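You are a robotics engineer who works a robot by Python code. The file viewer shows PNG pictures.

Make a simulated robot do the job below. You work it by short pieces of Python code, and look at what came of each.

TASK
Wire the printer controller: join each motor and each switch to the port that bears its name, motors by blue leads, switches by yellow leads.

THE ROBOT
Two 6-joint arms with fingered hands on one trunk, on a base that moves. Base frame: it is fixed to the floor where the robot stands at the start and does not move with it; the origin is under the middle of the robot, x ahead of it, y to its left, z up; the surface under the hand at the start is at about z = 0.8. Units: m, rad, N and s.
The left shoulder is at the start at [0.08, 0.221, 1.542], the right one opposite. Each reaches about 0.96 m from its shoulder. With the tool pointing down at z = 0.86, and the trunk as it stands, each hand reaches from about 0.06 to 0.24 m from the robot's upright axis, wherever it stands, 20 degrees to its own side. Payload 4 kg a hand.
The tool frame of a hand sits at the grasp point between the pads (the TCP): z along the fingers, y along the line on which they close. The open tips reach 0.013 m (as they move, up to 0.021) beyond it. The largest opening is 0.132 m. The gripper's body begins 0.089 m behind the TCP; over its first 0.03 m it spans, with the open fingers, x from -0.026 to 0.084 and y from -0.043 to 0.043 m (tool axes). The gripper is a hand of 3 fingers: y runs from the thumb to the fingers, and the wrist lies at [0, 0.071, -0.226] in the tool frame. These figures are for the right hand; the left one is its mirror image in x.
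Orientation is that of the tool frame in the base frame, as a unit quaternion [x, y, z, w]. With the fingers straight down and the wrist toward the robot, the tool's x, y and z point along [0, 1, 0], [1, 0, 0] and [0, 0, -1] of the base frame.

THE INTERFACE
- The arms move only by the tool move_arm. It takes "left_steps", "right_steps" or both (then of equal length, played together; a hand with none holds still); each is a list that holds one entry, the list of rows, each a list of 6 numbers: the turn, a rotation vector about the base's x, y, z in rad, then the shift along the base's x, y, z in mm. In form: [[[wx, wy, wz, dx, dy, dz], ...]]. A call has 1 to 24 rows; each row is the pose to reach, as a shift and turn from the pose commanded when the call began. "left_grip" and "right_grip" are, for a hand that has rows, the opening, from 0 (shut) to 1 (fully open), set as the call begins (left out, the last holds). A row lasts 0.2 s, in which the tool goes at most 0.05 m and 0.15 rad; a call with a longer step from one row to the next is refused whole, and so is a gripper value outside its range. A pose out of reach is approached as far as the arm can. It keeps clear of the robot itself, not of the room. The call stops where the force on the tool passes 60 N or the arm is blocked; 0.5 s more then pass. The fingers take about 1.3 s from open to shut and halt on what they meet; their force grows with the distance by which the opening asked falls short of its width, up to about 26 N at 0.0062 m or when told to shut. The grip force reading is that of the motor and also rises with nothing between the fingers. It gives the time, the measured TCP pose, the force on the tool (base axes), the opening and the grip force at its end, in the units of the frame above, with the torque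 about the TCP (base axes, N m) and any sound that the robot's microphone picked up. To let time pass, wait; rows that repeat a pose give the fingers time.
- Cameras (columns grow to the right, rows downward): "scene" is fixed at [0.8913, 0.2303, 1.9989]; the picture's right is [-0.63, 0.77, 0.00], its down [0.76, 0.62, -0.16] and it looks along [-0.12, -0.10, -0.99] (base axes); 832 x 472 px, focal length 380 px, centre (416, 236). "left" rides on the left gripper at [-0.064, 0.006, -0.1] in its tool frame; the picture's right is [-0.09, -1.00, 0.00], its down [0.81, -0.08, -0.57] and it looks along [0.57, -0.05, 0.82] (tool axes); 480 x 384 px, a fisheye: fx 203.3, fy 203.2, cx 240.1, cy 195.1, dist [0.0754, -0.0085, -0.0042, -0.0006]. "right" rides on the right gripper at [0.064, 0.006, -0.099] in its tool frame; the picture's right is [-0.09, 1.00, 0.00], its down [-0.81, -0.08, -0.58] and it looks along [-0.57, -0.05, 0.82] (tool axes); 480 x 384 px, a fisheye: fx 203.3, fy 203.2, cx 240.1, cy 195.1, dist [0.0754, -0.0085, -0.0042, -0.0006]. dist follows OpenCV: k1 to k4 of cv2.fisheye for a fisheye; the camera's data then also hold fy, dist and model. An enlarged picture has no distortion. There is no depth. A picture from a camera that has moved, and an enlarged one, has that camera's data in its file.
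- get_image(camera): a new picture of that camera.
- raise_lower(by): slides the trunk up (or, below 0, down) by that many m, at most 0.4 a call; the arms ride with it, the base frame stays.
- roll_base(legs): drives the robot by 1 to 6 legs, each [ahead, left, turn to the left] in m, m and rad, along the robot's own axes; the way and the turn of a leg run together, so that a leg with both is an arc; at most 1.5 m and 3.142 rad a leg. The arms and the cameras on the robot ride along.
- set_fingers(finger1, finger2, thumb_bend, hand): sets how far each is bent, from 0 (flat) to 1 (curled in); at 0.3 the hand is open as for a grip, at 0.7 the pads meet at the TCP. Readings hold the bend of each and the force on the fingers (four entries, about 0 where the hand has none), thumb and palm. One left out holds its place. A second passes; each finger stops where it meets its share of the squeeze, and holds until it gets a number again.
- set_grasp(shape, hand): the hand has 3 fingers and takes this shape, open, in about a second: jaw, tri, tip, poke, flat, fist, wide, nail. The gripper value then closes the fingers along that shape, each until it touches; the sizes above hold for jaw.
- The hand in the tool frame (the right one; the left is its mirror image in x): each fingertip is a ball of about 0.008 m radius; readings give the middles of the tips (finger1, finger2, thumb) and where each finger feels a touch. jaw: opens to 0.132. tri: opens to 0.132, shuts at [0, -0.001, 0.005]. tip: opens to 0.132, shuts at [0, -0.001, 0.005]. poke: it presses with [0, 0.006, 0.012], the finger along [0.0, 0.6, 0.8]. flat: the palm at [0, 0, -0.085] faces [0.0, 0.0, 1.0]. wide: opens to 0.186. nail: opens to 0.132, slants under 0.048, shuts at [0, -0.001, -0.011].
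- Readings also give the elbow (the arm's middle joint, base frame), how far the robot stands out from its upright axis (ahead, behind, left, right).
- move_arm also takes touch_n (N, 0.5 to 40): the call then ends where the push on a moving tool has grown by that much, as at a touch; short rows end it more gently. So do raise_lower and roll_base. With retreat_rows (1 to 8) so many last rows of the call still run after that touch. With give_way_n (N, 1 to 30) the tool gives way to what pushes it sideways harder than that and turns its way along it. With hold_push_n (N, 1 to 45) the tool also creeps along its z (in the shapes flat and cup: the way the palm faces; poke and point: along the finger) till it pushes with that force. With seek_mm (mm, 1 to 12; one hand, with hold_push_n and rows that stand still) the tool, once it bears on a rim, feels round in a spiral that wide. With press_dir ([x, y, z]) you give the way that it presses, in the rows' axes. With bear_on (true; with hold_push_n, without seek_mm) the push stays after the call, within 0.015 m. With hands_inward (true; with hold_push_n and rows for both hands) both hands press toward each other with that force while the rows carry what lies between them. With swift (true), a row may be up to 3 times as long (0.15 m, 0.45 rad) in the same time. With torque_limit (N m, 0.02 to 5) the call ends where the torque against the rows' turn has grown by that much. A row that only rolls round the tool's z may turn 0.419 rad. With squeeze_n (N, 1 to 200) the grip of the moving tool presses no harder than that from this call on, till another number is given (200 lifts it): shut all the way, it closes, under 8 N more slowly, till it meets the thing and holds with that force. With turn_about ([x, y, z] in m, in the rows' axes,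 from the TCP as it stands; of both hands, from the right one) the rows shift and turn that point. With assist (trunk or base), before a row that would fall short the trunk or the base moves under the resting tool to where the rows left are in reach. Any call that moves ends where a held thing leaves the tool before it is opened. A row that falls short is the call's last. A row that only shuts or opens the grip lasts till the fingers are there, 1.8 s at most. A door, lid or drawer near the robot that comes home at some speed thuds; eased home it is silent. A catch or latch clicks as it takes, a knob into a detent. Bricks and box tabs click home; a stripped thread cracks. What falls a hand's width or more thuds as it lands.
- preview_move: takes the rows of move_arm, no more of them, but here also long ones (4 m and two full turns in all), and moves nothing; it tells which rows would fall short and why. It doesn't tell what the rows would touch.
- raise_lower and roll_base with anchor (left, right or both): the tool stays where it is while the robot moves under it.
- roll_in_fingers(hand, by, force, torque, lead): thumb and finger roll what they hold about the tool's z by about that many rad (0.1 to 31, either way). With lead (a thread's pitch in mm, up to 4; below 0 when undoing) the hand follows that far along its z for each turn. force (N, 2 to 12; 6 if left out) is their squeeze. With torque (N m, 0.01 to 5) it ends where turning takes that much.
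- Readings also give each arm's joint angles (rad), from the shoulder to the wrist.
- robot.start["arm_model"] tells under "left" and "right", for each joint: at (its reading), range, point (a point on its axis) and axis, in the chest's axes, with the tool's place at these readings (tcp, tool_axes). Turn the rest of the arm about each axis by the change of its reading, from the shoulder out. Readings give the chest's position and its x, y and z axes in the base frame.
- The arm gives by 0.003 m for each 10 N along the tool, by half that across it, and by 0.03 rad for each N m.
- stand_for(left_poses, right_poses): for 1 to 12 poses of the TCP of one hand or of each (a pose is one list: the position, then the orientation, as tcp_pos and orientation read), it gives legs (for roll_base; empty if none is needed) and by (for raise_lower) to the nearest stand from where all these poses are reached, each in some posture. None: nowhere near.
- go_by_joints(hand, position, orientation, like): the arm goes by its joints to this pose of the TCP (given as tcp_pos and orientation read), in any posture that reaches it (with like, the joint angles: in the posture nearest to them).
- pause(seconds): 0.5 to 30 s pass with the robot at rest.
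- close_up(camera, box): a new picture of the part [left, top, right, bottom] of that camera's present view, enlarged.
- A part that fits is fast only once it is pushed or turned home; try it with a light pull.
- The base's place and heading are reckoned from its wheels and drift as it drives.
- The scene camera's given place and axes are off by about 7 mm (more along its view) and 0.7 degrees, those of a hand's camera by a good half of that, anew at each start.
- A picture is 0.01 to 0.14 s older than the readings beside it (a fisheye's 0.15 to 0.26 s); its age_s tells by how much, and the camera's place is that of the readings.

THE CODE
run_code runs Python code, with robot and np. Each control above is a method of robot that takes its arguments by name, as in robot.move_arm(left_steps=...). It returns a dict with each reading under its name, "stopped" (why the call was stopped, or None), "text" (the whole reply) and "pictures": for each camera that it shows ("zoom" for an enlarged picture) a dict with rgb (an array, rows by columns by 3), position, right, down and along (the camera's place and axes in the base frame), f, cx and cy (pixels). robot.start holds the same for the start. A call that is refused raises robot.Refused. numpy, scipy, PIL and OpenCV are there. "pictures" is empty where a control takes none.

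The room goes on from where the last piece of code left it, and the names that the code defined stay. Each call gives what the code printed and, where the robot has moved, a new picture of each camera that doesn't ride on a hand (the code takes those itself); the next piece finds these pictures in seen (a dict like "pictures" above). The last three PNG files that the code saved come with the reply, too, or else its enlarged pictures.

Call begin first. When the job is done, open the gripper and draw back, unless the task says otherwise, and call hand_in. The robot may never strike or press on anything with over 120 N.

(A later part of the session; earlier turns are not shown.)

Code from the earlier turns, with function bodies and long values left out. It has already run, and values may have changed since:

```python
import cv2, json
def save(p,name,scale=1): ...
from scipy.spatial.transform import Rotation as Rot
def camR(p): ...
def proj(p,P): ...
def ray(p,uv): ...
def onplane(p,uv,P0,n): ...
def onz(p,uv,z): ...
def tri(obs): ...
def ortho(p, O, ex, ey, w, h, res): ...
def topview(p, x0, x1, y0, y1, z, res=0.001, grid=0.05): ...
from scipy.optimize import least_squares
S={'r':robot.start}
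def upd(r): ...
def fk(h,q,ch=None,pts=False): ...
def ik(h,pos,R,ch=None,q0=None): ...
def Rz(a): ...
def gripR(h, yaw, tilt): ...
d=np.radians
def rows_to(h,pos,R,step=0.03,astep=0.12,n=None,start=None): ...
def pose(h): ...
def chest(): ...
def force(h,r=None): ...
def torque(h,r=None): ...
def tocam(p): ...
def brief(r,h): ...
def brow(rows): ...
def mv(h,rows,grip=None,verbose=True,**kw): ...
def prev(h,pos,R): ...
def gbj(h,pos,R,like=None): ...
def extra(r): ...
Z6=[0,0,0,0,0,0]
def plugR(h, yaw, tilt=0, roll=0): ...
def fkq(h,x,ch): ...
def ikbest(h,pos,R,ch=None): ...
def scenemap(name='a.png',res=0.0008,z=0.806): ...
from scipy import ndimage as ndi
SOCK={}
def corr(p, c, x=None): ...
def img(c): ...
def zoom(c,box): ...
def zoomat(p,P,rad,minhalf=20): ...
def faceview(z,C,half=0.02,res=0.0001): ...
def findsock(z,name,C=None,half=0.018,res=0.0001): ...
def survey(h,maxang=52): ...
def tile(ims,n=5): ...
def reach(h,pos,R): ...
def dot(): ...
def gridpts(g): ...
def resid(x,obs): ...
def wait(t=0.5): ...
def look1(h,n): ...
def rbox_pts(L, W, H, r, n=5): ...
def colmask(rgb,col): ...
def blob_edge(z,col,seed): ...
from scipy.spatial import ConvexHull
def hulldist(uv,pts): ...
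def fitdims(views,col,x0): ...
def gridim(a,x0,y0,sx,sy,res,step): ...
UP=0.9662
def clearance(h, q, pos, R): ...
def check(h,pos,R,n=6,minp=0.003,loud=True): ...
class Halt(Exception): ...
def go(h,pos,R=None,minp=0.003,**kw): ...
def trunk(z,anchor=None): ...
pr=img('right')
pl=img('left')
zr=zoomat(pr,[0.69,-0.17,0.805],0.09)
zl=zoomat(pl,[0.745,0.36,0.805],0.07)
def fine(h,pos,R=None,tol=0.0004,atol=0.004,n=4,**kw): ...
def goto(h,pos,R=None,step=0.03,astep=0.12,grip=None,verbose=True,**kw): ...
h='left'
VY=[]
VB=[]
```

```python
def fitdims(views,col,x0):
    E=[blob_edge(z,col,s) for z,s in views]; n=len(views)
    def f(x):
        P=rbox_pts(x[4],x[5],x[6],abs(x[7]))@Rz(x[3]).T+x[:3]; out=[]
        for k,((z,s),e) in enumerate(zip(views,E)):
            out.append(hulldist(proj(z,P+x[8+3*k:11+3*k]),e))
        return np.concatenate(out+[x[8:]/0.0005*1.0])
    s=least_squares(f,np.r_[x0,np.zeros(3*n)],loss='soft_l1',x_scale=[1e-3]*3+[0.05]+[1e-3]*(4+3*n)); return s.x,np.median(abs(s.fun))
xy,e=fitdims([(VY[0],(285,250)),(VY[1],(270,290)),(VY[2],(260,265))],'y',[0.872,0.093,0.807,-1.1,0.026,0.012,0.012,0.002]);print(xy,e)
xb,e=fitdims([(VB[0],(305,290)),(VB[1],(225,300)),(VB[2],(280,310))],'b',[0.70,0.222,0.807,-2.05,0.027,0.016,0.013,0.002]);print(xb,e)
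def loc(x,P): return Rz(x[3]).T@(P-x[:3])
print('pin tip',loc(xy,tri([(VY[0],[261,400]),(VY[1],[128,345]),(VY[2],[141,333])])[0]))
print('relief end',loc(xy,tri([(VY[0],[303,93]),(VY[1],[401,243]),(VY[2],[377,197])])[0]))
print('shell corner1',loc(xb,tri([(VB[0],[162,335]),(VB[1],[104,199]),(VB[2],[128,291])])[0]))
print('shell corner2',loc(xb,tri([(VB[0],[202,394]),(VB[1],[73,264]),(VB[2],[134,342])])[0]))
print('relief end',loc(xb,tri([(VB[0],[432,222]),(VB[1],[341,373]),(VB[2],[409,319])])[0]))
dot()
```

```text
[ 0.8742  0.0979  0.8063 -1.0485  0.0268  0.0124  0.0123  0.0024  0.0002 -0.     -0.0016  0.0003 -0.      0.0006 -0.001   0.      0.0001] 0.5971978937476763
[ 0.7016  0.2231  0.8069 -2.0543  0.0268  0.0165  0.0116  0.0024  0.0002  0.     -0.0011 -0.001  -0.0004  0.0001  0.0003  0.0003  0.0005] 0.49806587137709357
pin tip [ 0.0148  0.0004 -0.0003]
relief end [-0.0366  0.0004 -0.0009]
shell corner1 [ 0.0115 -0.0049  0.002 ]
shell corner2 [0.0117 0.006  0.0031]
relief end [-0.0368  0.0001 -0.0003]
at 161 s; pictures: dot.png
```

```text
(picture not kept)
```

```python
DIM={'y':(0.0268,0.0124,0.0123,0.0024),'b':(0.0268,0.0165,0.0118,0.0024)}
NOSE={'y':0.0145,'b':0.0142}
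RB={c:rbox_pts(*DIM[c]) for c in DIM}
def tips(h):
    p,R=pose(h); return p+np.array(S['r'][h+'_fingertips'])@R.T
def rollfor(h,a): return a if h=='left' else -a
h='left'
F=np.array([0.8742,0.0979,0.8063]); yw=-1.0485
f=np.array([np.cos(yw),np.sin(yw),0])
for a in [0.04,-0.04]:
    R=plugR(h,yw,d(7),a); print(a,np.array([[0.012,0.015,0.005],[-0.012,0.015,0.005],[0,-0.016,0.0036]])@R.T[:,2])
R=plugR(h,yw,d(7),-0.04)
P=F-f*0.021; 
go(h,[P[0],P[1],0.845],R,grip=0.16); fine(h,[P[0],P[1],0.845],R); wait(0.5)
print(S['r']['left_fingertips'],tips(h))
p=img(h); z=zoomat(p,[P[0],P[1],0.82],0.05); save(z,'a.png',1.5)
```

```text
0.04 [-0.0041 -0.007  -0.0029]
-0.04 [-0.0029 -0.0058 -0.0042]
[[-0.0119, 0.0179, 0.0053], [0.0119, 0.0184, 0.005], [0.0005, -0.0197, 0.0045]] [[0.8416 0.1177 0.8388]
 [0.8529 0.097  0.8421]
 [0.8803 0.1257 0.8398]]
at 166 s; pictures: scene, a.png
```

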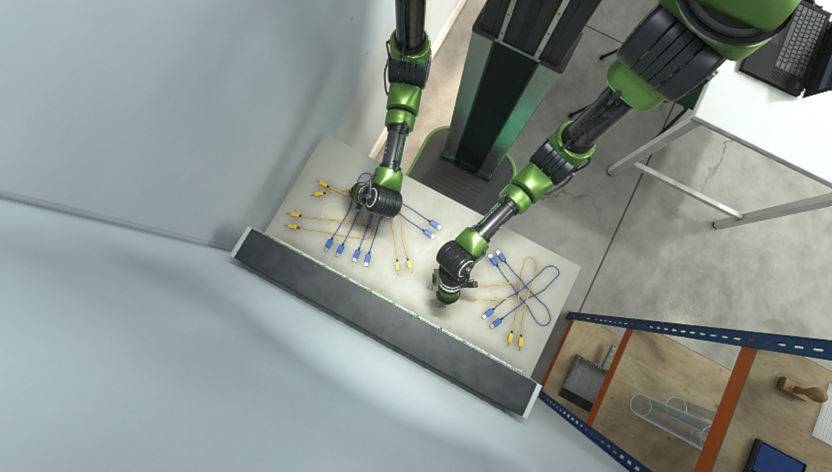

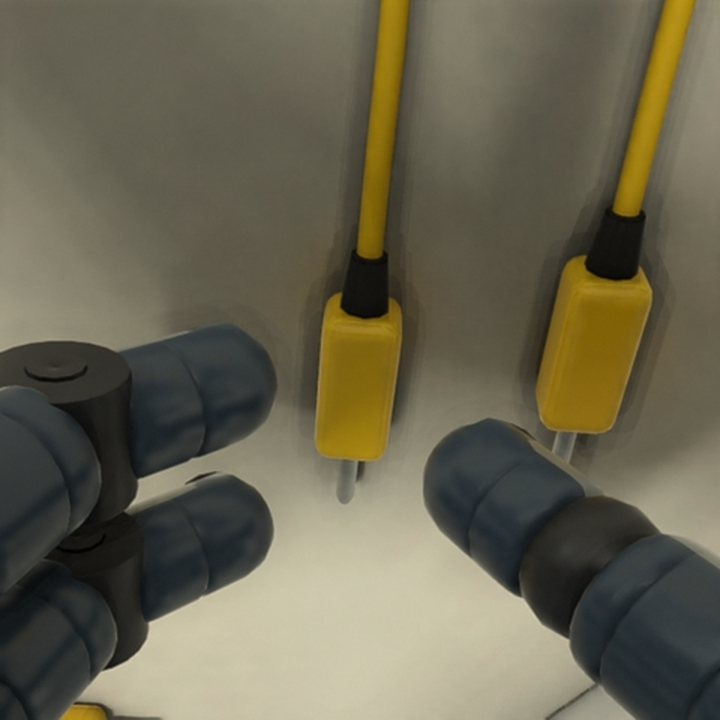

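```python
ZP=0.8062
def plug_edges(z,col,seedP):
    m=colmask(z['rgb'],col).astype(np.uint8); m=cv2.morphologyEx(m,cv2.MORPH_OPEN,np.ones((3,3)))
    # drop thin cable parts
    sc=z['f']/max(0.03,(np.asarray(seedP)-z['position'])@z['along'])
    k=int(0.0075*sc)|1
    big=cv2.morphologyEx(m,cv2.MORPH_OPEN,cv2.getStructuringElement(cv2.MORPH_ELLIPSE,(k,k)))
    lab,n=ndi.label(big)
    if n==0: return None,None
    uv=proj(z,seedP); cs=np.array(ndi.center_of_mass(big,lab,range(1,n+1)))[:,::-1]
    kk=np.argmin(np.linalg.norm(cs-uv,axis=1))+1
    k2=int(0.003*sc)|1
    b=cv2.dilate((lab==kk).astype(np.uint8),np.ones((k2,k2),np.uint8))&m
    c=max(cv2.findContours(b,cv2.RETR_EXTERNAL,cv2.CHAIN_APPROX_NONE)[0],key=len)[:,0,:].astype(float)
    H,W=m.shape; ok=(c[:,0]>1)&(c[:,1]>1)&(c[:,0]<W-2)&(c[:,1]<H-2)
    return c[ok][::2],cs[kk-1]
def robust_hull(uv,e):
    r=hulldist(uv,e); return r
def fit_table(z,col,F0,yaw0,roll=0.,zc=None):
    zc=ZP if zc is None else zc
    L=DIM[col][0]; f0=np.array([np.cos(yaw0),np.sin(yaw0),0]); C0=np.array([F0[0],F0[1],zc])-f0*L/2
    e,cen=plug_edges(z,col,C0)
    C=onz(z,cen,zc); Rr=Rot.from_rotvec([roll,0,0]).as_matrix()
    best=None
    for dy in (0,-0.4,0.4):
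        def f(x): return hulldist(proj(z,(RB[col]+[L/2,0,0])@(Rz(x[2])@Rr).T+[x[0],x[1],zc]),e)
        s=least_squares(f,[C[0],C[1],yaw0+dy],loss='soft_l1',x_scale=[1e-3,1e-3,0.05])
        s=least_squares(f,s.x,loss='cauchy',f_scale=2.0,x_scale=[1e-3,1e-3,0.05])
        if best is None or s.cost<best.cost: best=s
    x=best.x; F=np.array([x[0],x[1],zc])+Rz(x[2])@[L/2,0,0]
    return F,x[2],float(np.median(abs(best.fun)))
def nose_pts(col):
    if col=='y':
        A=np.linspace(0,2*np.pi,16,endpoint=False)
        return np.array([[x,r*np.cos(a),r*np.sin(a)] for x,r in[(0,0.0018),(0.013,0.0018),(NOSE['y'],0.0007)] for a in A])
    return np.array([[x,sy*w,sz*hh] for x,w,hh in[(0,0.006,0.004),(0.0117,0.006,0.004),(NOSE['b'],0.005,0.003)] for sy in(-1,1) for sz in(-1,1)])
def relief_pts(col):
    A=np.linspace(0,2*np.pi,16,endpoint=False);L=DIM[col][0]
    return np.array([[x,r*np.cos(a),r*np.sin(a)] for x,r in[(-L,0.0042),(-L-0.01,0.003)] for a in A])
def overlay(z,col,F,Rp,im=None,c=(255,0,0)):
    im=z['rgb'].copy() if im is None else im
    for pts in (RB[col],nose_pts(col),relief_pts(col)):
        uv=proj(z,pts@Rp.T+F); hl=uv[ConvexHull(uv).vertices]
        cv2.polylines(im,[np.round(hl*16).astype(np.int32)],True,c,1,cv2.LINE_AA,4)
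    return im
F,yw,e=fit_table(z,'y',F,yw); print(F,yw,e)
save(overlay(z,'y',F,Rz(yw)),'a.png')
f=Rz(yw)[:,0]; R=plugR(h,yw,d(7),-0.03); P=F-f*0.021+R[:,1]*0.0007
go(h,[P[0],P[1],0.821],R,step=0.012); fine(h,[P[0],P[1],0.821],R)
r=mv(h,[[0,0,0,0,0,-0.8*k] for k in range(1,13)],touch_n=3)
wait(0.5); print(brief(S['r'],h),tips(h),S['r']['left_finger forces'])
p=img(h); z=zoomat(p,[P[0],P[1],0.81],0.04); save(overlay(z,'y',F,Rz(yw)),'b.png',1.5)
```

```text
[0.8742 0.0973 0.8062] -1.0490679050011975 0.46195850430939345
left pos [0.8625 0.1148 0.8154] F [-0.2  0.7  0.3] T [0.01 0.02 0.  ] w 0.0208 g 0.0 stop=stopped in row 10 (left hand): the force on the tool changed by as much as was asked; the commanded pose now lies on the row's line, as far along as the tool got ["stopped in row 10 (left hand): the force on the tool changed by as much as was asked; the commanded pose now lies on the row's line, as far along as the tool got"]
left pos [0.8623 0.1148 0.8155] F [0.7 0.2 1.1] T [-0.03  0.03  0.  ] w 0.0208 g 0.2 stop=None [[0.8394 0.1151 0.8094]
 [0.8525 0.0948 0.8125]
 [0.8798 0.1237 0.8105]] [0.3, 0.0, 0.0, 0.0, 0.0, 0.0]
at 170 s; pictures: scene, a.png, b.png
```

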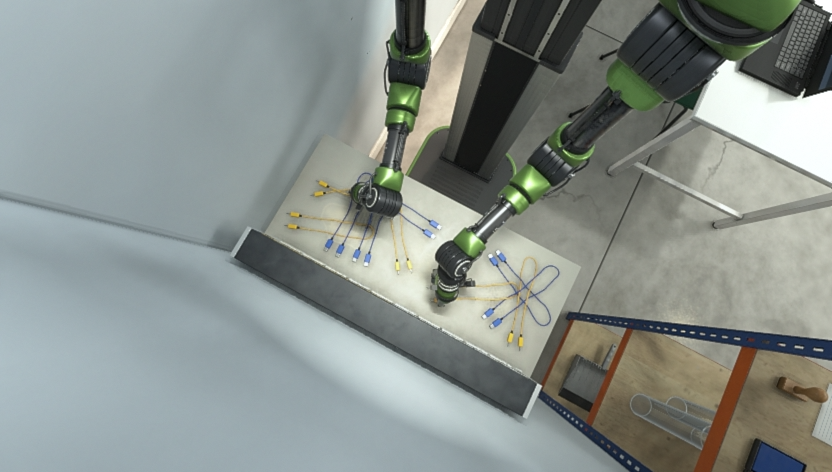

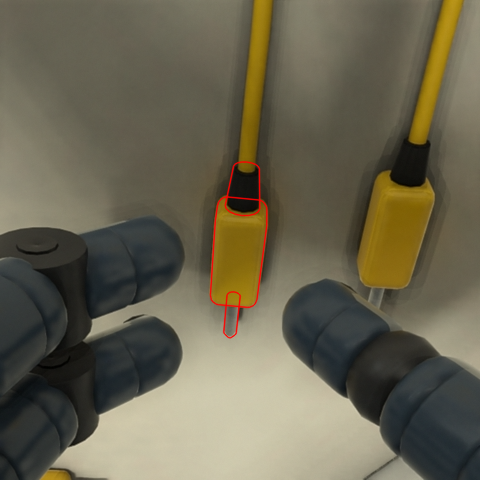

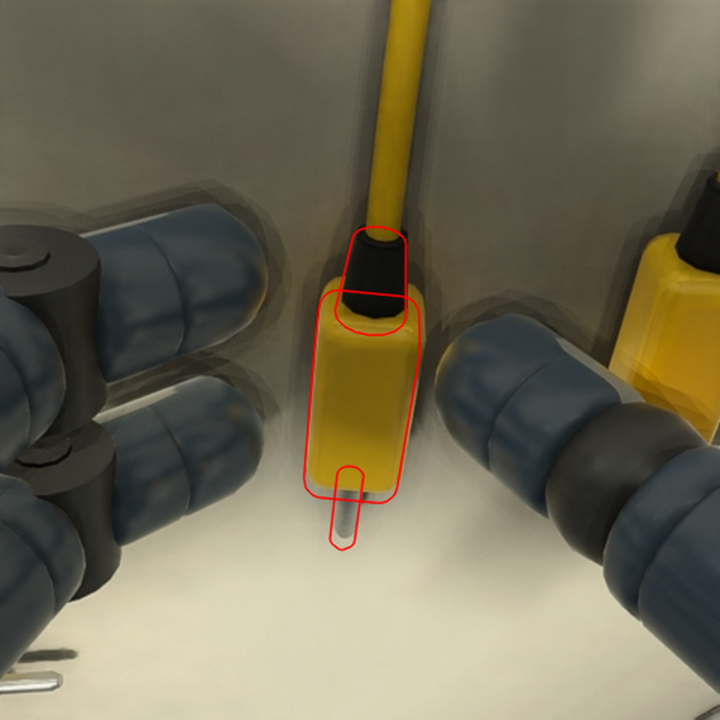

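```python
def hs(h):
    r=S['r']; print(brief(r,h)); print('  tips',r[h+'_fingertips'],'ff',r[h+'_finger forces'],'bend',r[h+'_bend'])
p0,R0=pose(h)
r=mv(h,[np.r_[0,0,0,(-R0[:,1]*1.0)]])
r=mv(h,[Z6],grip=0,squeeze_n=12); print(r['text'])
wait(0.5); hs(h)
p=img(h); z1=zoomat(p,[P[0],P[1],0.81],0.04)
r=mv(h,[[0,0,0,0,0,4*k] for k in range(1,6)]); wait(0.6); hs(h)
p=img(h); z2=zoomat(p,pose(h)[0]+pose(h)[1][:,2]*0.005,0.04)
save(np.hstack([z1['rgb'],z2['rgb']]),'a.png',1.4)
```

```text
left pos [0.863  0.1147 0.8154] F [0.1 0.4 2. ] T [ 0.04  0.06 -0.02] w 0.0208 g 0.1 stop=None 
left pos [0.8637 0.1156 0.8159] F [0.4 0.2 0.3] T [-0.   -0.01  0.01] w 0.0098 g 8.1 stop=None 
time_s: 172.4
left_tcp_pos: [0.8252, 0.2799, 0.8159]
left_orientation: [0.909, -0.412, 0.049, 0.039]
left_wrist_force: [0.3, 0.3, 0.3]
left_mean force: [-0.46, -0.34, 1.68]
left_torque: [0.0, -0.01, 0.01]
left_width: 0.0098
left_grip_force: 8.1
left_shape: jaw
left_bend: [0.68, 0.68, 0.67]
left_finger forces: [5.2, 4.5, 0.1, 0.1, 9.2, 0.1]
left_fingertips: [[-0.0121, 0.012, 0.0047], [0.0117, 0.0119, 0.0058], [0.0005, -0.0134, 0.003]]
left_touch: [[-0.0102, 0.007, 0.0053], [0.0106, 0.0053, 0.0047], [-0.0002, -0.0063, 0.0039]]
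left_joint angles: [-0.305, 0.052, 0.0, 1.377, -0.513, -0.935, -2.063]
left_elbow: [0.4257, 0.2944, 1.1296]
right_tcp_pos: [0.7512, -0.0456, 0.8308]
right_orientation: [-0.099, 0.994, -0.003, -0.043]
right_wrist_force: [0.2, -0.4, -0.2]
right_mean force: [-0.11, 0.01, 0.02]
right_torque: [-0.02, 0.0, 0.0]
right_width: 0.1318
right_grip_force: 0.1
right_shape: jaw
right_bend: [0.3, 0.3, 0.3]
right_finger forces: [0.0, 0.0, 0.0, 0.0, 0.0, 0.0]
right_fingertips: [[0.0128, 0.075, 0.0053], [-0.0119, 0.0739, 0.0054], [0.0, -0.0749, 0.0041]]
right_joint angles: [-0.293, -0.094, 0.0, 1.581, -0.649, -1.754, -1.342]
right_elbow: [0.4562, -0.1314, 1.1242]
left joints allow a turn about the tool's z of: [0.524, -5.411]
trunk travel left (down, up): [-0.753, 0.087]
robot x, y, heading: [0.333, 0.0682, 0.195]
stands out: [0.579, 0.29, 0.311, 0.31]
chest position: [0.3362, 0.0694, 1.5009]
chest axes: [[0.9807, 0.1955, -0.0016], [-0.1955, 0.9807, 0.0001], [0.0016, 0.0002, 1.0]]
left pos [0.8636 0.1157 0.8158] F [ 0.1 -0.5  0.8] T [-0.01 -0.01  0.  ] w 0.0104 g 7.8 stop=None
  tips [[-0.0121, 0.012, 0.0047], [0.0117, 0.0119, 0.0058], [0.0005, -0.0134, 0.003]] ff [4.5, 3.7, 0.0, 0.0, 7.6, 0.0] bend [0.68, 0.68, 0.67]
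left pos [0.8628 0.1166 0.8349] F [-0.5  0.1 -0.2] T [ 0.01 -0.01 -0.02] w 0.0100 g 8.8 stop=None 
left pos [0.8627 0.1168 0.835 ] F [-0.2  0.7 -0.4] T [-0.02 -0.01 -0.05] w 0.0100 g 8.5 stop=None
  tips [[-0.0121, 0.012, 0.0047], [0.0117, 0.0119, 0.0058], [0.0005, -0.0134, 0.003]] ff [3.5, 3.8, 0.1, 0.1, 7.5, 0.0] bend [0.67, 0.68, 0.67]
at 175 s; pictures: scene, a.png
```

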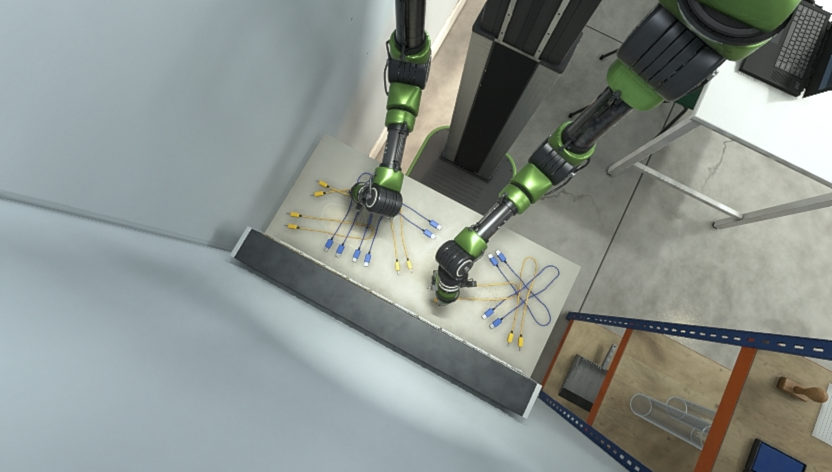

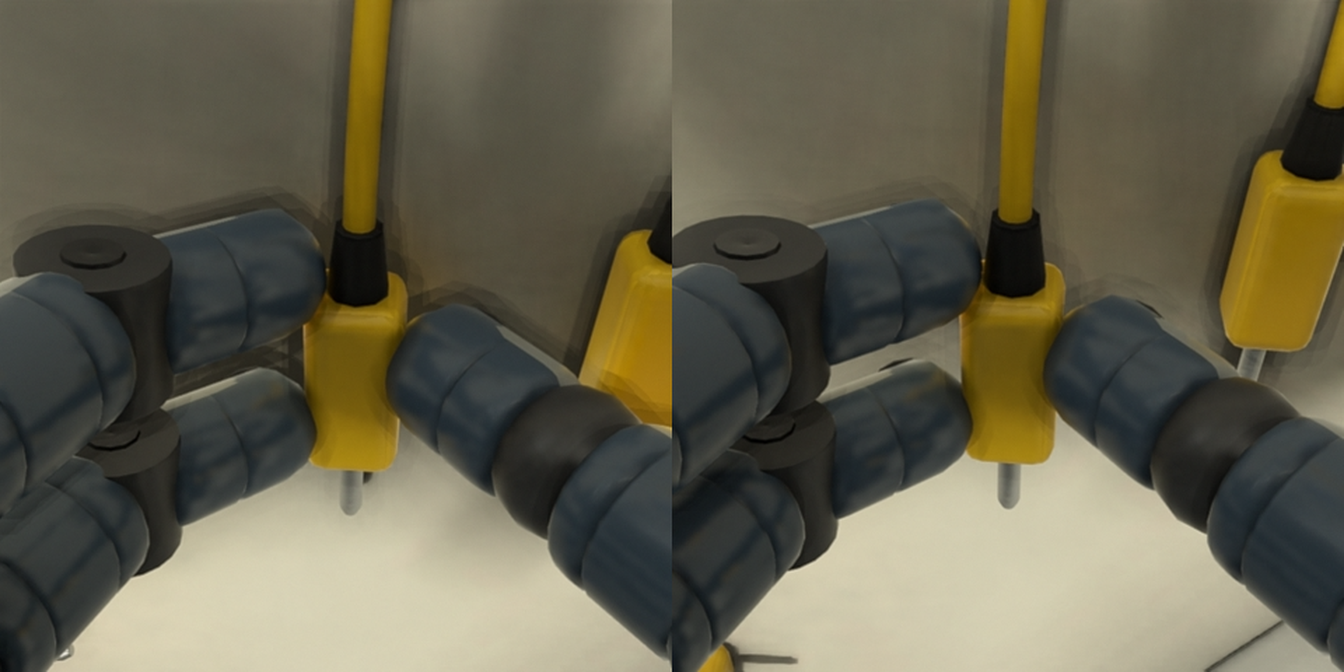

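```python
r=mv(h,[Z6,Z6],grip=0,squeeze_n=22); hs(h)
go('right',[0.80,-0.12,0.90],plugR('right',d(55),d(35)))
go(h,[0.865,0.115,0.865],plugR(h,d(-30),d(7),-0.03),step=0.015,astep=0.08)
go(h,[0.88,0.125,0.865],plugR(h,0,d(7),-0.03),step=0.015,astep=0.08); wait(0.6); hs(h)
p=img(h); z2=zoomat(p,pose(h)[0]+pose(h)[1][:,2]*0.005,0.04)
pr=img('right'); z3=zoomat(pr,pose(h)[0]+[0,0,-0.005],0.04); z4=zoomat(pr,[0.82,0.15,0.84],0.14)
save(np.hstack([z2['rgb'],np.rot90(z3['rgb'],2),np.rot90(z4['rgb'],2)]),'a.png')
```

```text
left pos [0.8627 0.1168 0.835 ] F [ 0.3 -1.1  0.4] T [ 0.02 -0.    0.03] w 0.0093 g 15.3 stop=None 
left pos [0.8627 0.1168 0.835 ] F [ 0.3 -1.1  0.4] T [ 0.02 -0.    0.03] w 0.0093 g 15.3 stop=None
  tips [[-0.0121, 0.012, 0.0047], [0.0123, 0.0112, 0.0053], [0.0, -0.0126, 0.0031]] ff [6.3, 7.1, 0.0, 0.0, 13.7, 0.0] bend [0.68, 0.68, 0.67]
left pos [0.8803 0.1253 0.8661] F [-0.2  1.1 -0.3] T [-0.03  0.03  0.02] w 0.0093 g 15.3 stop=None
  tips [[-0.0118, 0.0106, 0.0052], [0.0123, 0.0112, 0.0053], [0.0, -0.012, 0.003]] ff [6.8, 7.5, 0.0, 0.0, 14.2, 0.0] bend [0.68, 0.68, 0.67]
at 184 s; pictures: scene, a.png
```

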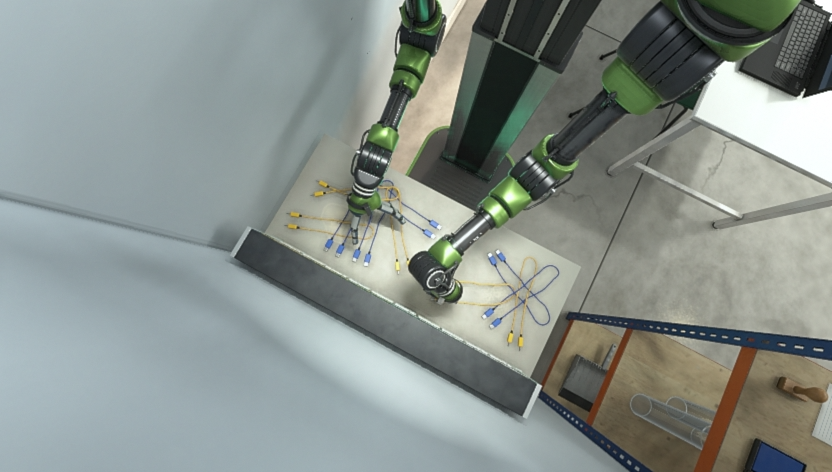

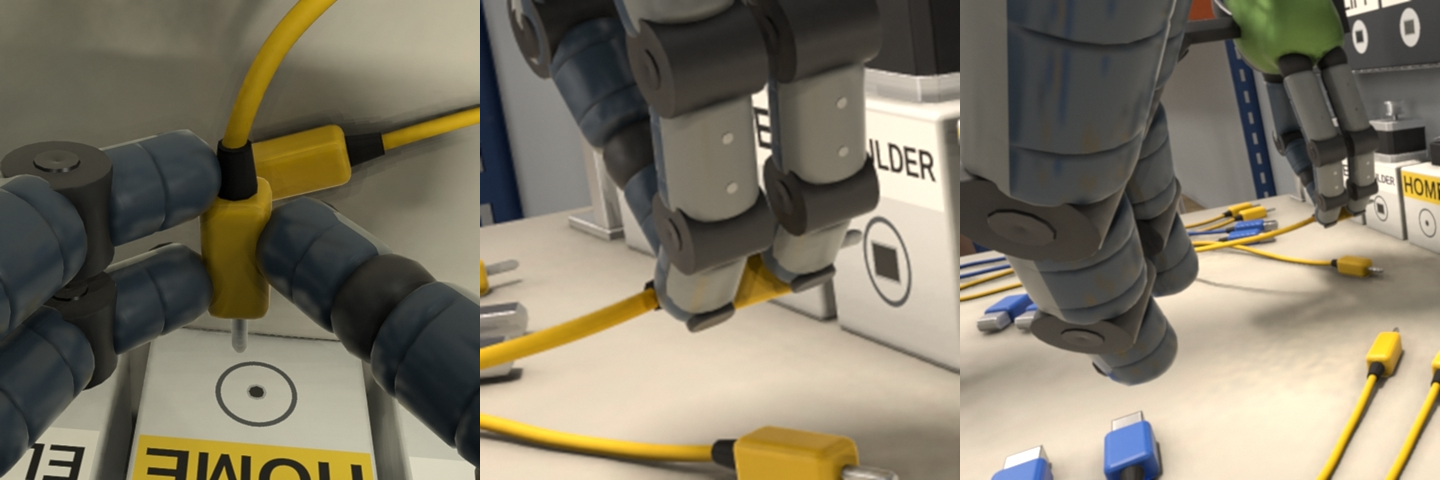

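```python
def notfinger(z,h,e,r=0.0088):
    T=tips(h); dd=ray(z,e); keep=np.ones(len(e),bool)
    for t in T:
        v=t-z['position']; dist=np.linalg.norm(np.cross(dd,v),axis=1); keep&=dist>r
    return keep
def fit_hand(z,h,col,F0,R0,prior=(0.002,0.002,0.002,0.15,0.15,0.15),extra_pts=None,scale=1.0):
    L=DIM[col][0]
    e,cen=plug_edges(z,col,F0-R0[:,0]*L/2)
    e=e[notfinger(z,h,e)]
    pr=np.array(prior)
    def pz(x): 
        Rp=R0@Rot.from_rotvec(x[3:]).as_matrix(); return F0-R0[:,0]*0.02+R0@x[:3]+Rp[:,0]*0.02,Rp
    def f(x):
        F,Rp=pz(x); out=[hulldist(proj(z,RB[col]*scale@Rp.T+F),e)*0.5,x/pr]
        if extra_pts: 
            for zz,loc_,uv,w in extra_pts: out.append((proj(zz,F+Rp@np.array(loc_))-uv)*w)
        return np.concatenate(out)
    s=least_squares(f,np.zeros(6),loss='soft_l1',x_scale=pr)
    s=least_squares(f,s.x,loss='cauchy',f_scale=1.5,x_scale=pr)
    F,Rp=pz(s.x); return F,Rp,e,float(np.median(abs(s.fun[:len(e)]))*2)
def ypr(Rp): return np.degrees(Rot.from_matrix(Rp).as_euler('ZYX'))*[1,-1,1]
tp,tR=pose(h)
F0=tp+[0.020,0,-0.0095]
Fh,Rp,e,res=fit_hand(z2,h,'y',F0,np.eye(3)); print(Fh-tp,ypr(Rp),res)
im=overlay(z2,'y',Fh,Rp)
for u_ in e: im[int(u_[1]),int(u_[0])]=(0,255,0)
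save(np.hstack([im,np.rot90(overlay(z3,'y',Fh,Rp),2)]),'a.png',1.5)
```

```text
[ 0.0224  0.001  -0.0149] [  5.1445 -13.4499   1.5794] 1.96852548772614
at 184 s; pictures: a.png
```

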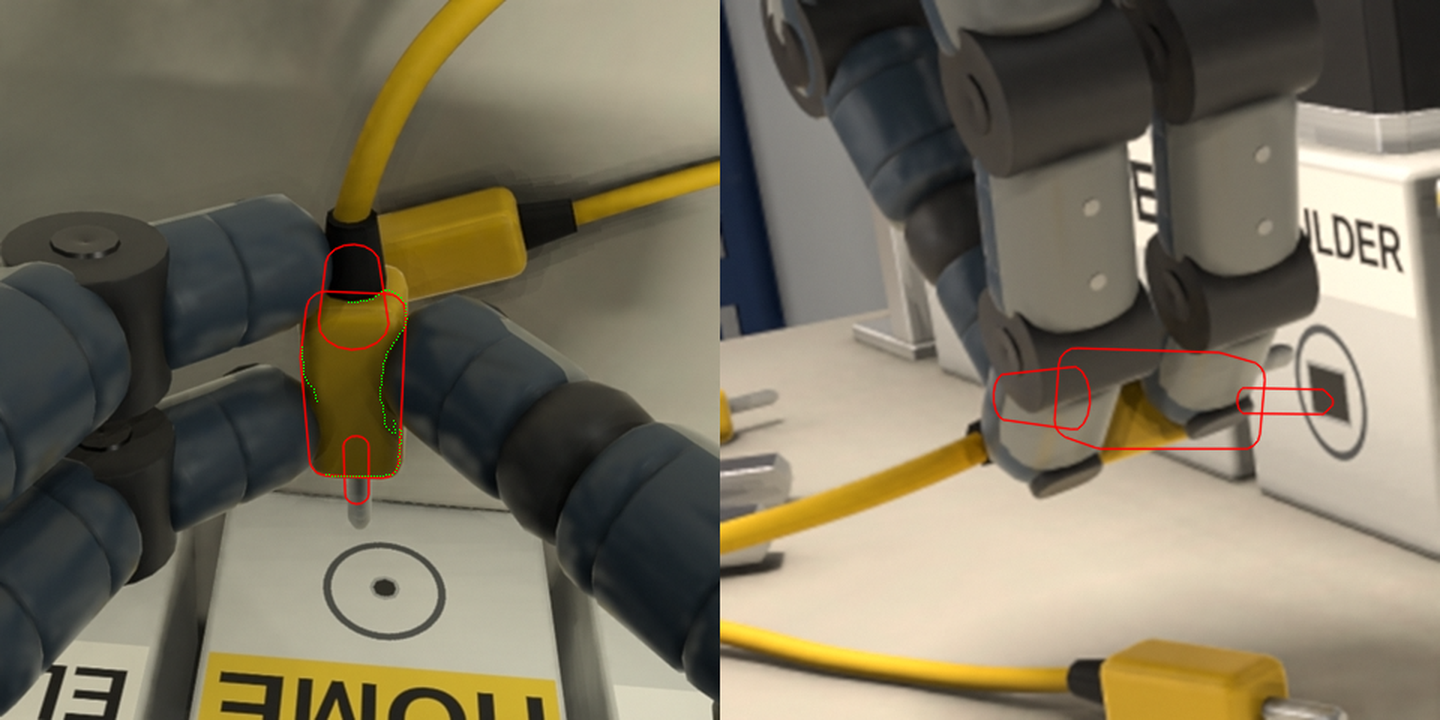

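```python
def un(x,y,s=1.5,x0=720): return [479-(x-x0)/s,479-y/s]
tipP,e1=tri([(z2,[358/1.5,524/1.5]),(z3,un(1292,352))]); relP,e2=tri([(z2,[352/1.5,210/1.5]),(z3,un(980,445))])
print(tipP-tp,e1,relP-tp,e2); ax=tipP-relP; print(np.linalg.norm(ax),np.degrees(np.arctan2(ax[1],ax[0])),np.degrees(np.arcsin(ax[2]/np.linalg.norm(ax))))
print(tips(h)-tp, S['r'].get('left_touch'))
Rp=Rot.from_euler('ZYX',[np.arctan2(ax[1],ax[0]),-np.arcsin(ax[2]/np.linalg.norm(ax)),0]).as_matrix(); Fh=tipP-Rp[:,0]*NOSE['y']
im=overlay(z2,'y',Fh,Rp)
for t in tips(h):
    uv=proj(z2,t); rr=0.008*z2['f']/((t-z2['position'])@z2['along']); cv2.circle(im,(int(uv[0]),int(uv[1])),int(rr),(0,255,0),1)
save(np.hstack([im,np.rot90(overlay(z3,'y',Fh,Rp),2)]),'a.png',1.5)
```

```text
[ 0.0321  0.0026 -0.0097] [0.00057987754220387, 0.0005798775422040066] [-0.0173 -0.0026 -0.0117] [0.00042256088886771505, 0.0004225608888675047]
0.049711247643761294 6.016070022278442 2.2835309893271396
[[-0.0111 -0.0108 -0.0062]
 [ 0.0128 -0.0113 -0.0035]
 [ 0.0003  0.0119 -0.0033]] [[-0.0084, 0.007, 0.005], [0.0111, 0.0057, 0.0035], [0.0009, -0.0065, 0.0044]]
at 184 s; pictures: a.png
```

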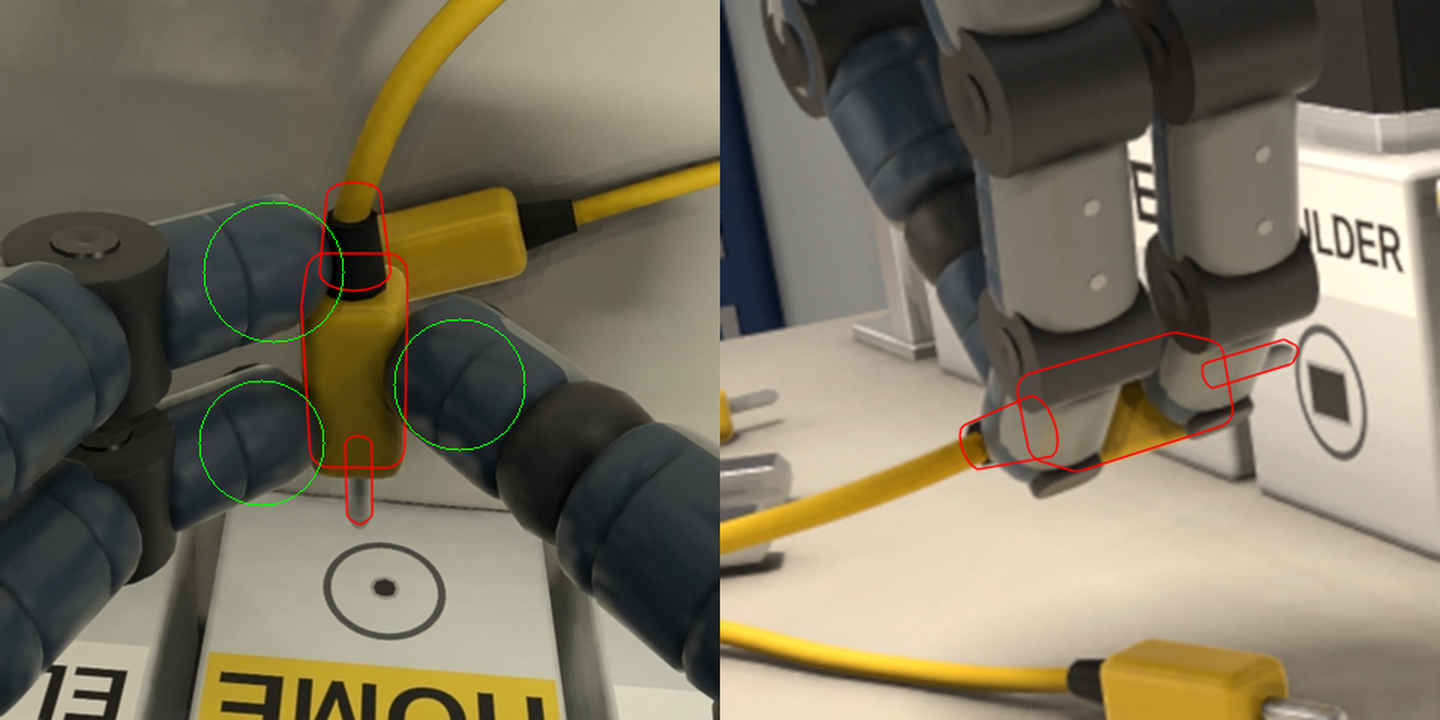

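```python
HOLD={}
def sethold(h,col,tipP,Rp):
    tp,tR=pose(h); HOLD[h]=dict(col=col,tip=tR.T@(tipP-tp),R=tR.T@Rp)
def plugnow(h):
    tp,tR=pose(h); H=HOLD[h]; return tp+tR@H['tip'],tR@H['R']
def tcpfor(h,tipP,Rp=np.eye(3)):
    H=HOLD[h]; R=Rp@H['R'].T; return np.asarray(tipP)-R@H['tip'],R
def pitchR(a): return Rot.from_rotvec([0,-a,0]).as_matrix()
sethold(h,'y',tipP+[0,0,0.0008],Rp)
C=SOCK['dHOME']
for tip in [C-[0.005,0,0],C+[0.014,0,0]]:
    P,R=tcpfor(h,tip,pitchR(d(1))); q,e,m=ik(h,P,R); print(P,e,m,clearance(h,q,P,R))
P,R=tcpfor(h,C-[0.02,0,0],pitchR(d(1))); go(h,P,R,step=0.015)
P,R=tcpfor(h,C-[0.005,0,0],pitchR(d(1))); go(h,P,R,step=0.005); fine(h,P,R); wait(0.6)
p=img(h); z=zoomat(p,C-[0.012,0,0],0.032)
def show_ins(z,h,C):
    tipP,Rp=plugnow(h); col=HOLD[h]['col']
    im=overlay(z,col,tipP-Rp[:,0]*NOSE[col],Rp)
    uv=proj(z,C); cv2.drawMarker(im,(int(round(uv[0])),int(round(uv[1]))),(0,255,0),cv2.MARKER_CROSS,10,1)
    return im
save(np.hstack([z['rgb'],show_ins(z,h,C)]),'a.png',1.5); print(plugnow(h)[0]-C,findsock(z,'dHOME')[0])
```

```text
[0.9291 0.1384 0.835 ] 9.420342901325137e-10 0.5520083420452264 (np.float64(0.017873488712364407), np.float64(0.02139741986351862), np.float64(0.3507626069363626))
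[0.9481 0.1384 0.835 ] 2.333915636341984e-13 0.5905297322378225 (np.float64(-0.00112651128763561), np.float64(0.02139741986351862), np.float64(0.3507626069363626))
[-0.005  -0.0014 -0.0009] (array([0.9661, 0.1369, 0.8145]), np.float64(0.0032), np.float64(0.0024000000000000002))
at 193 s; pictures: scene, a.png
```

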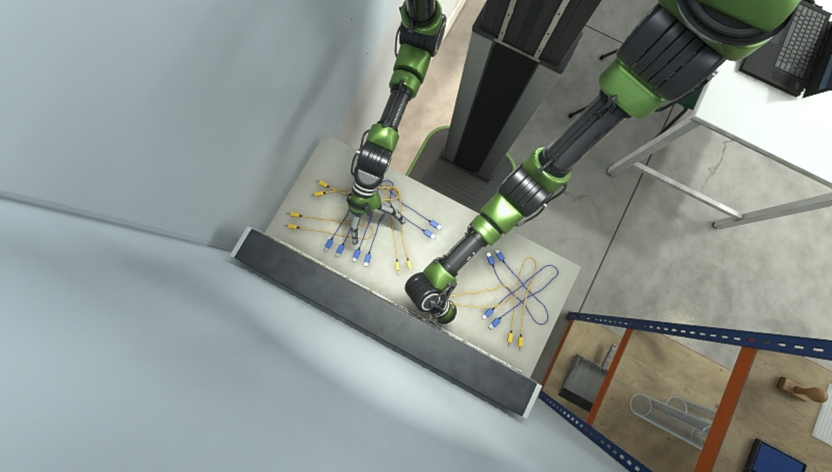

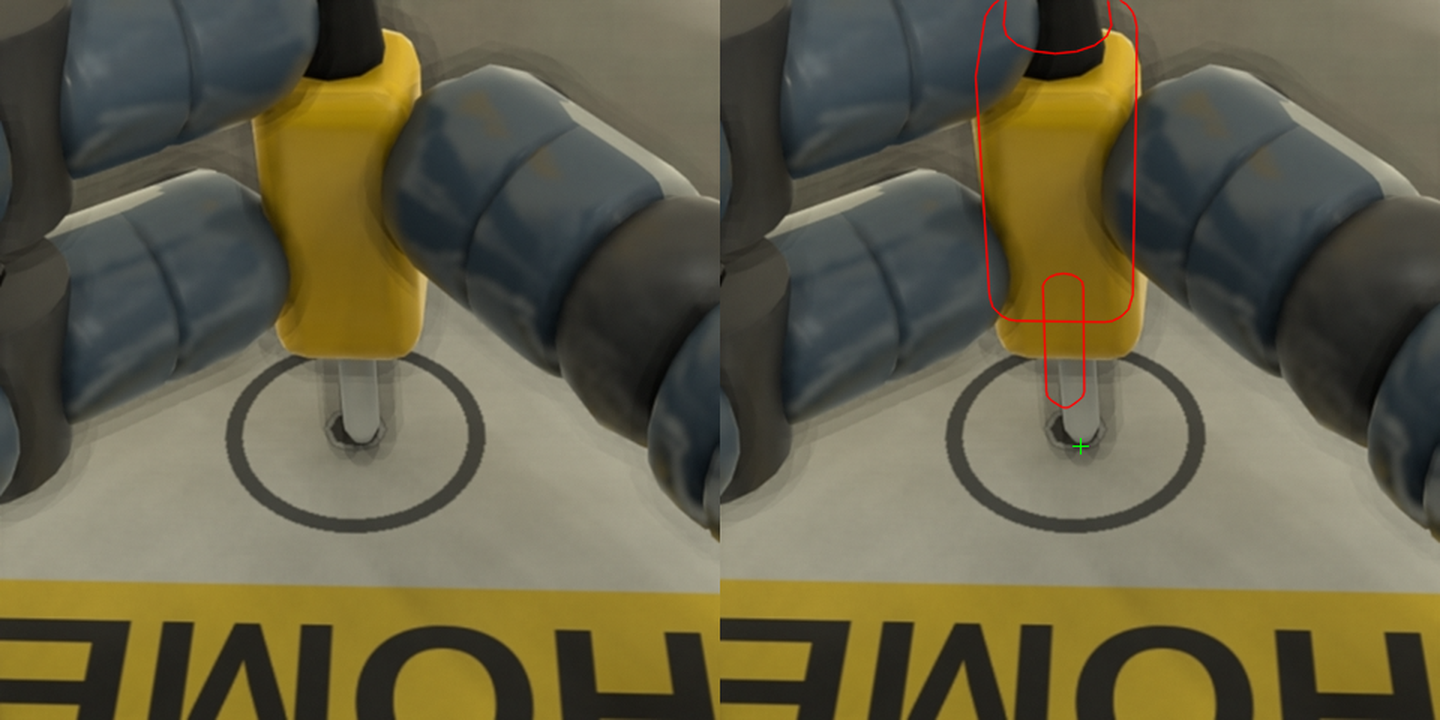

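```python
tp2,tR2=pose(h)
print(tR.T@(z2['position']-tp),tR2.T@(z['position']-tp2))
print(camR(z2)@tR,camR(z)@tR2)
def toolview(z,tp,tR,half=0.035,res=0.00012):
    # virtual view fixed to the tool, on the plane tool z=0.008
    n=int(2*half/res); sx=1 if z['cam']=='left' else -1
    return ortho(z,tp+tR@[sx*(half+0.012),-half*sx*1.0,0.008],tR[:,1]*sx,-tR[:,0]*sx,n,n,res)
save(np.hstack([toolview(z2,tp,tR),toolview(z,tp2,tR2)]),'a.png')
hs(h); print(S['r'].get('left_touch'))
```

```text
[-0.0635  0.0062 -0.0969] [-0.0637  0.0056 -0.098 ]
[[-0.0864 -0.9963 -0.002 ]
 [ 0.814  -0.0694 -0.5767]
 [ 0.5744 -0.0514  0.8169]] [[-0.0873 -0.9962 -0.0004]
 [ 0.812  -0.0709 -0.5793]
 [ 0.577  -0.0509  0.8151]]
left pos [0.9292 0.137  0.8342] F [-0.1  0.5  0. ] T [ 0.01 -0.    0.  ] w 0.0092 g 15.5 stop=None
  tips [[-0.0118, 0.0106, 0.0052], [0.0123, 0.0112, 0.0053], [0.0, -0.012, 0.003]] ff [7.4, 8.1, 0.0, 0.1, 14.4, 0.0] bend [0.69, 0.68, 0.67]
[[-0.0078, 0.0063, 0.0062], [0.0112, 0.0056, 0.0043], [0.0007, -0.0052, 0.004]]
at 193 s; pictures: a.png
```

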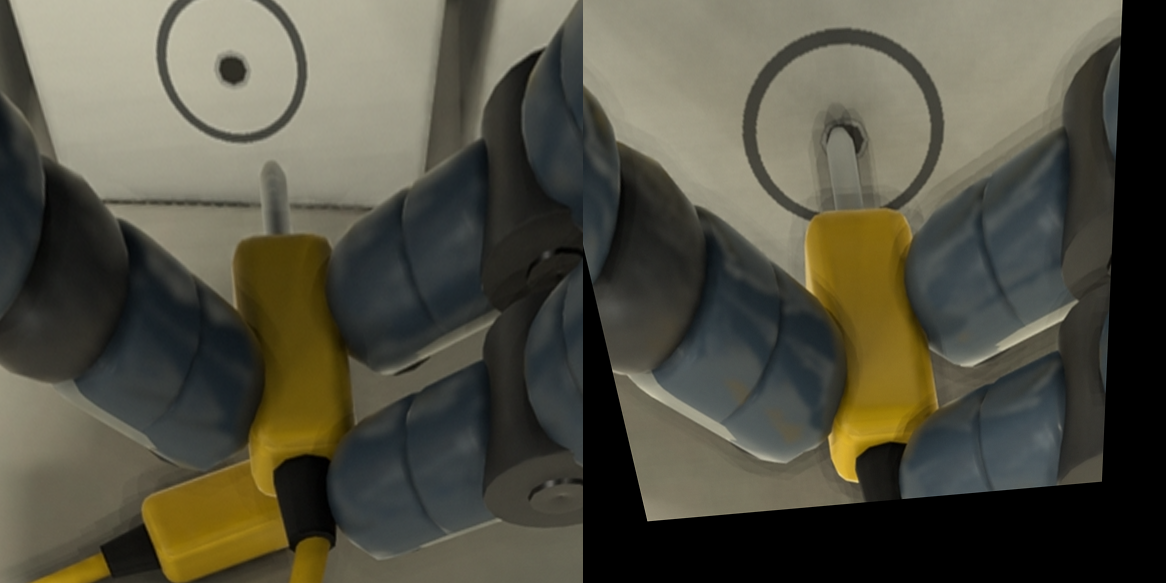

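```python
DIM={'y':(0.026,0.012,0.012,0.0022),'b':(0.026,0.016,0.012,0.0022)}
NOSE={'y':0.014,'b':0.014}
RB={c:rbox_pts(*DIM[c]) for c in DIM}
# fixed camera-in-tool from repeated readings
CT={}
NOM={'left':(np.array([-0.064,0.006,-0.0995]),None),'right':(np.array([0.064,0.006,-0.099]),None)}
SAMP={'left':[],'right':[]}
def img(c):
    p=corr(tocam(robot.get_image(camera=c)['pictures'][c]),c)
    if c in SAMP:
        tp,tR=pose(c); SAMP[c].append((tR.T@(p['position']-tp),camR(p)@tR))
    return p
def outside_ok(z,e,cen):
    hsv=cv2.cvtColor(z['rgb'],cv2.COLOR_RGB2HSV).astype(int); rgb=z['rgb'].astype(int)
    n=e-cen; n/=np.linalg.norm(n,axis=1,keepdims=True); q=np.clip(np.round(e+n*6).astype(int),0,479)
    c=rgb[q[:,1],q[:,0]]
    finger=(c[:,2]>=c[:,0]-2)&(c.max(1)<135); dark=c.max(1)<50
    return ~(finger|dark)
def fit_hand(z,h,col,F0,R0,prior=(0.003,0.003,0.003,0.1,0.12,0.15),tipuv=None):
    L=DIM[col][0]
    e,cen=plug_edges(z,col,F0-R0[:,0]*L/2)
    e=e[outside_ok(z,e,cen)&notfinger(z,h,e,0.0075)]
    pr=np.array(prior); NP=nose_pts(col)
    def pz(x): 
        Rp=R0@Rot.from_rotvec(x[3:]).as_matrix(); return F0-R0[:,0]*0.02+R0@x[:3]+Rp[:,0]*0.02,Rp
    def f(x):
        F,Rp=pz(x); out=[hulldist(proj(z,RB[col]@Rp.T+F),e)*0.5,x/pr]
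        if tipuv is not None:
            out.append(np.repeat((proj(z,F+Rp[:,0]*NOSE[col])-tipuv)*0.5,8))
        return np.concatenate(out)
    s=least_squares(f,np.zeros(6),loss='soft_l1',x_scale=pr)
    s=least_squares(f,s.x,loss='cauchy',f_scale=1.0,x_scale=pr)
    F,Rp=pz(s.x); return F,Rp,e,float(np.median(abs(s.fun[:len(e)]))*2)
def nose_pts(col):
    if col=='y':
        A=np.linspace(0,2*np.pi,16,endpoint=False)
        return np.array([[x,r*np.cos(a),r*np.sin(a)] for x,r in[(0,0.00175),(0.0125,0.00175),(NOSE['y'],0.0007)] for a in A])
    return np.array([[x,sy*w,sz*hh] for x,w,hh in[(0,0.006,0.004),(0.0115,0.006,0.004),(NOSE['b'],0.005,0.003)] for sy in(-1,1) for sz in(-1,1)])
p=img(h); z=zoomat(p,C-[0.022,0,0],0.036)
tipP,Rp=plugnow(h); ims=[]
Fh,Rp,e,res=fit_hand(z,h,'y',tipP-Rp[:,0]*0.012,Rp); print(Fh-pose(h)[0],ypr(Rp),res,Fh+Rp[:,0]*0.014-C)
im=overlay(z,'y',Fh,Rp)
for u_ in e: im[int(u_[1]),int(u_[0])]=(0,255,0)
save(im,'a.png',2)
```

```text
[ 0.02   -0.0001 -0.0094] [  1.5821 -10.8674  -1.0927] 0.6967463087773922 [-0.0032 -0.0003 -0.0032]
at 193 s; pictures: a.png
```

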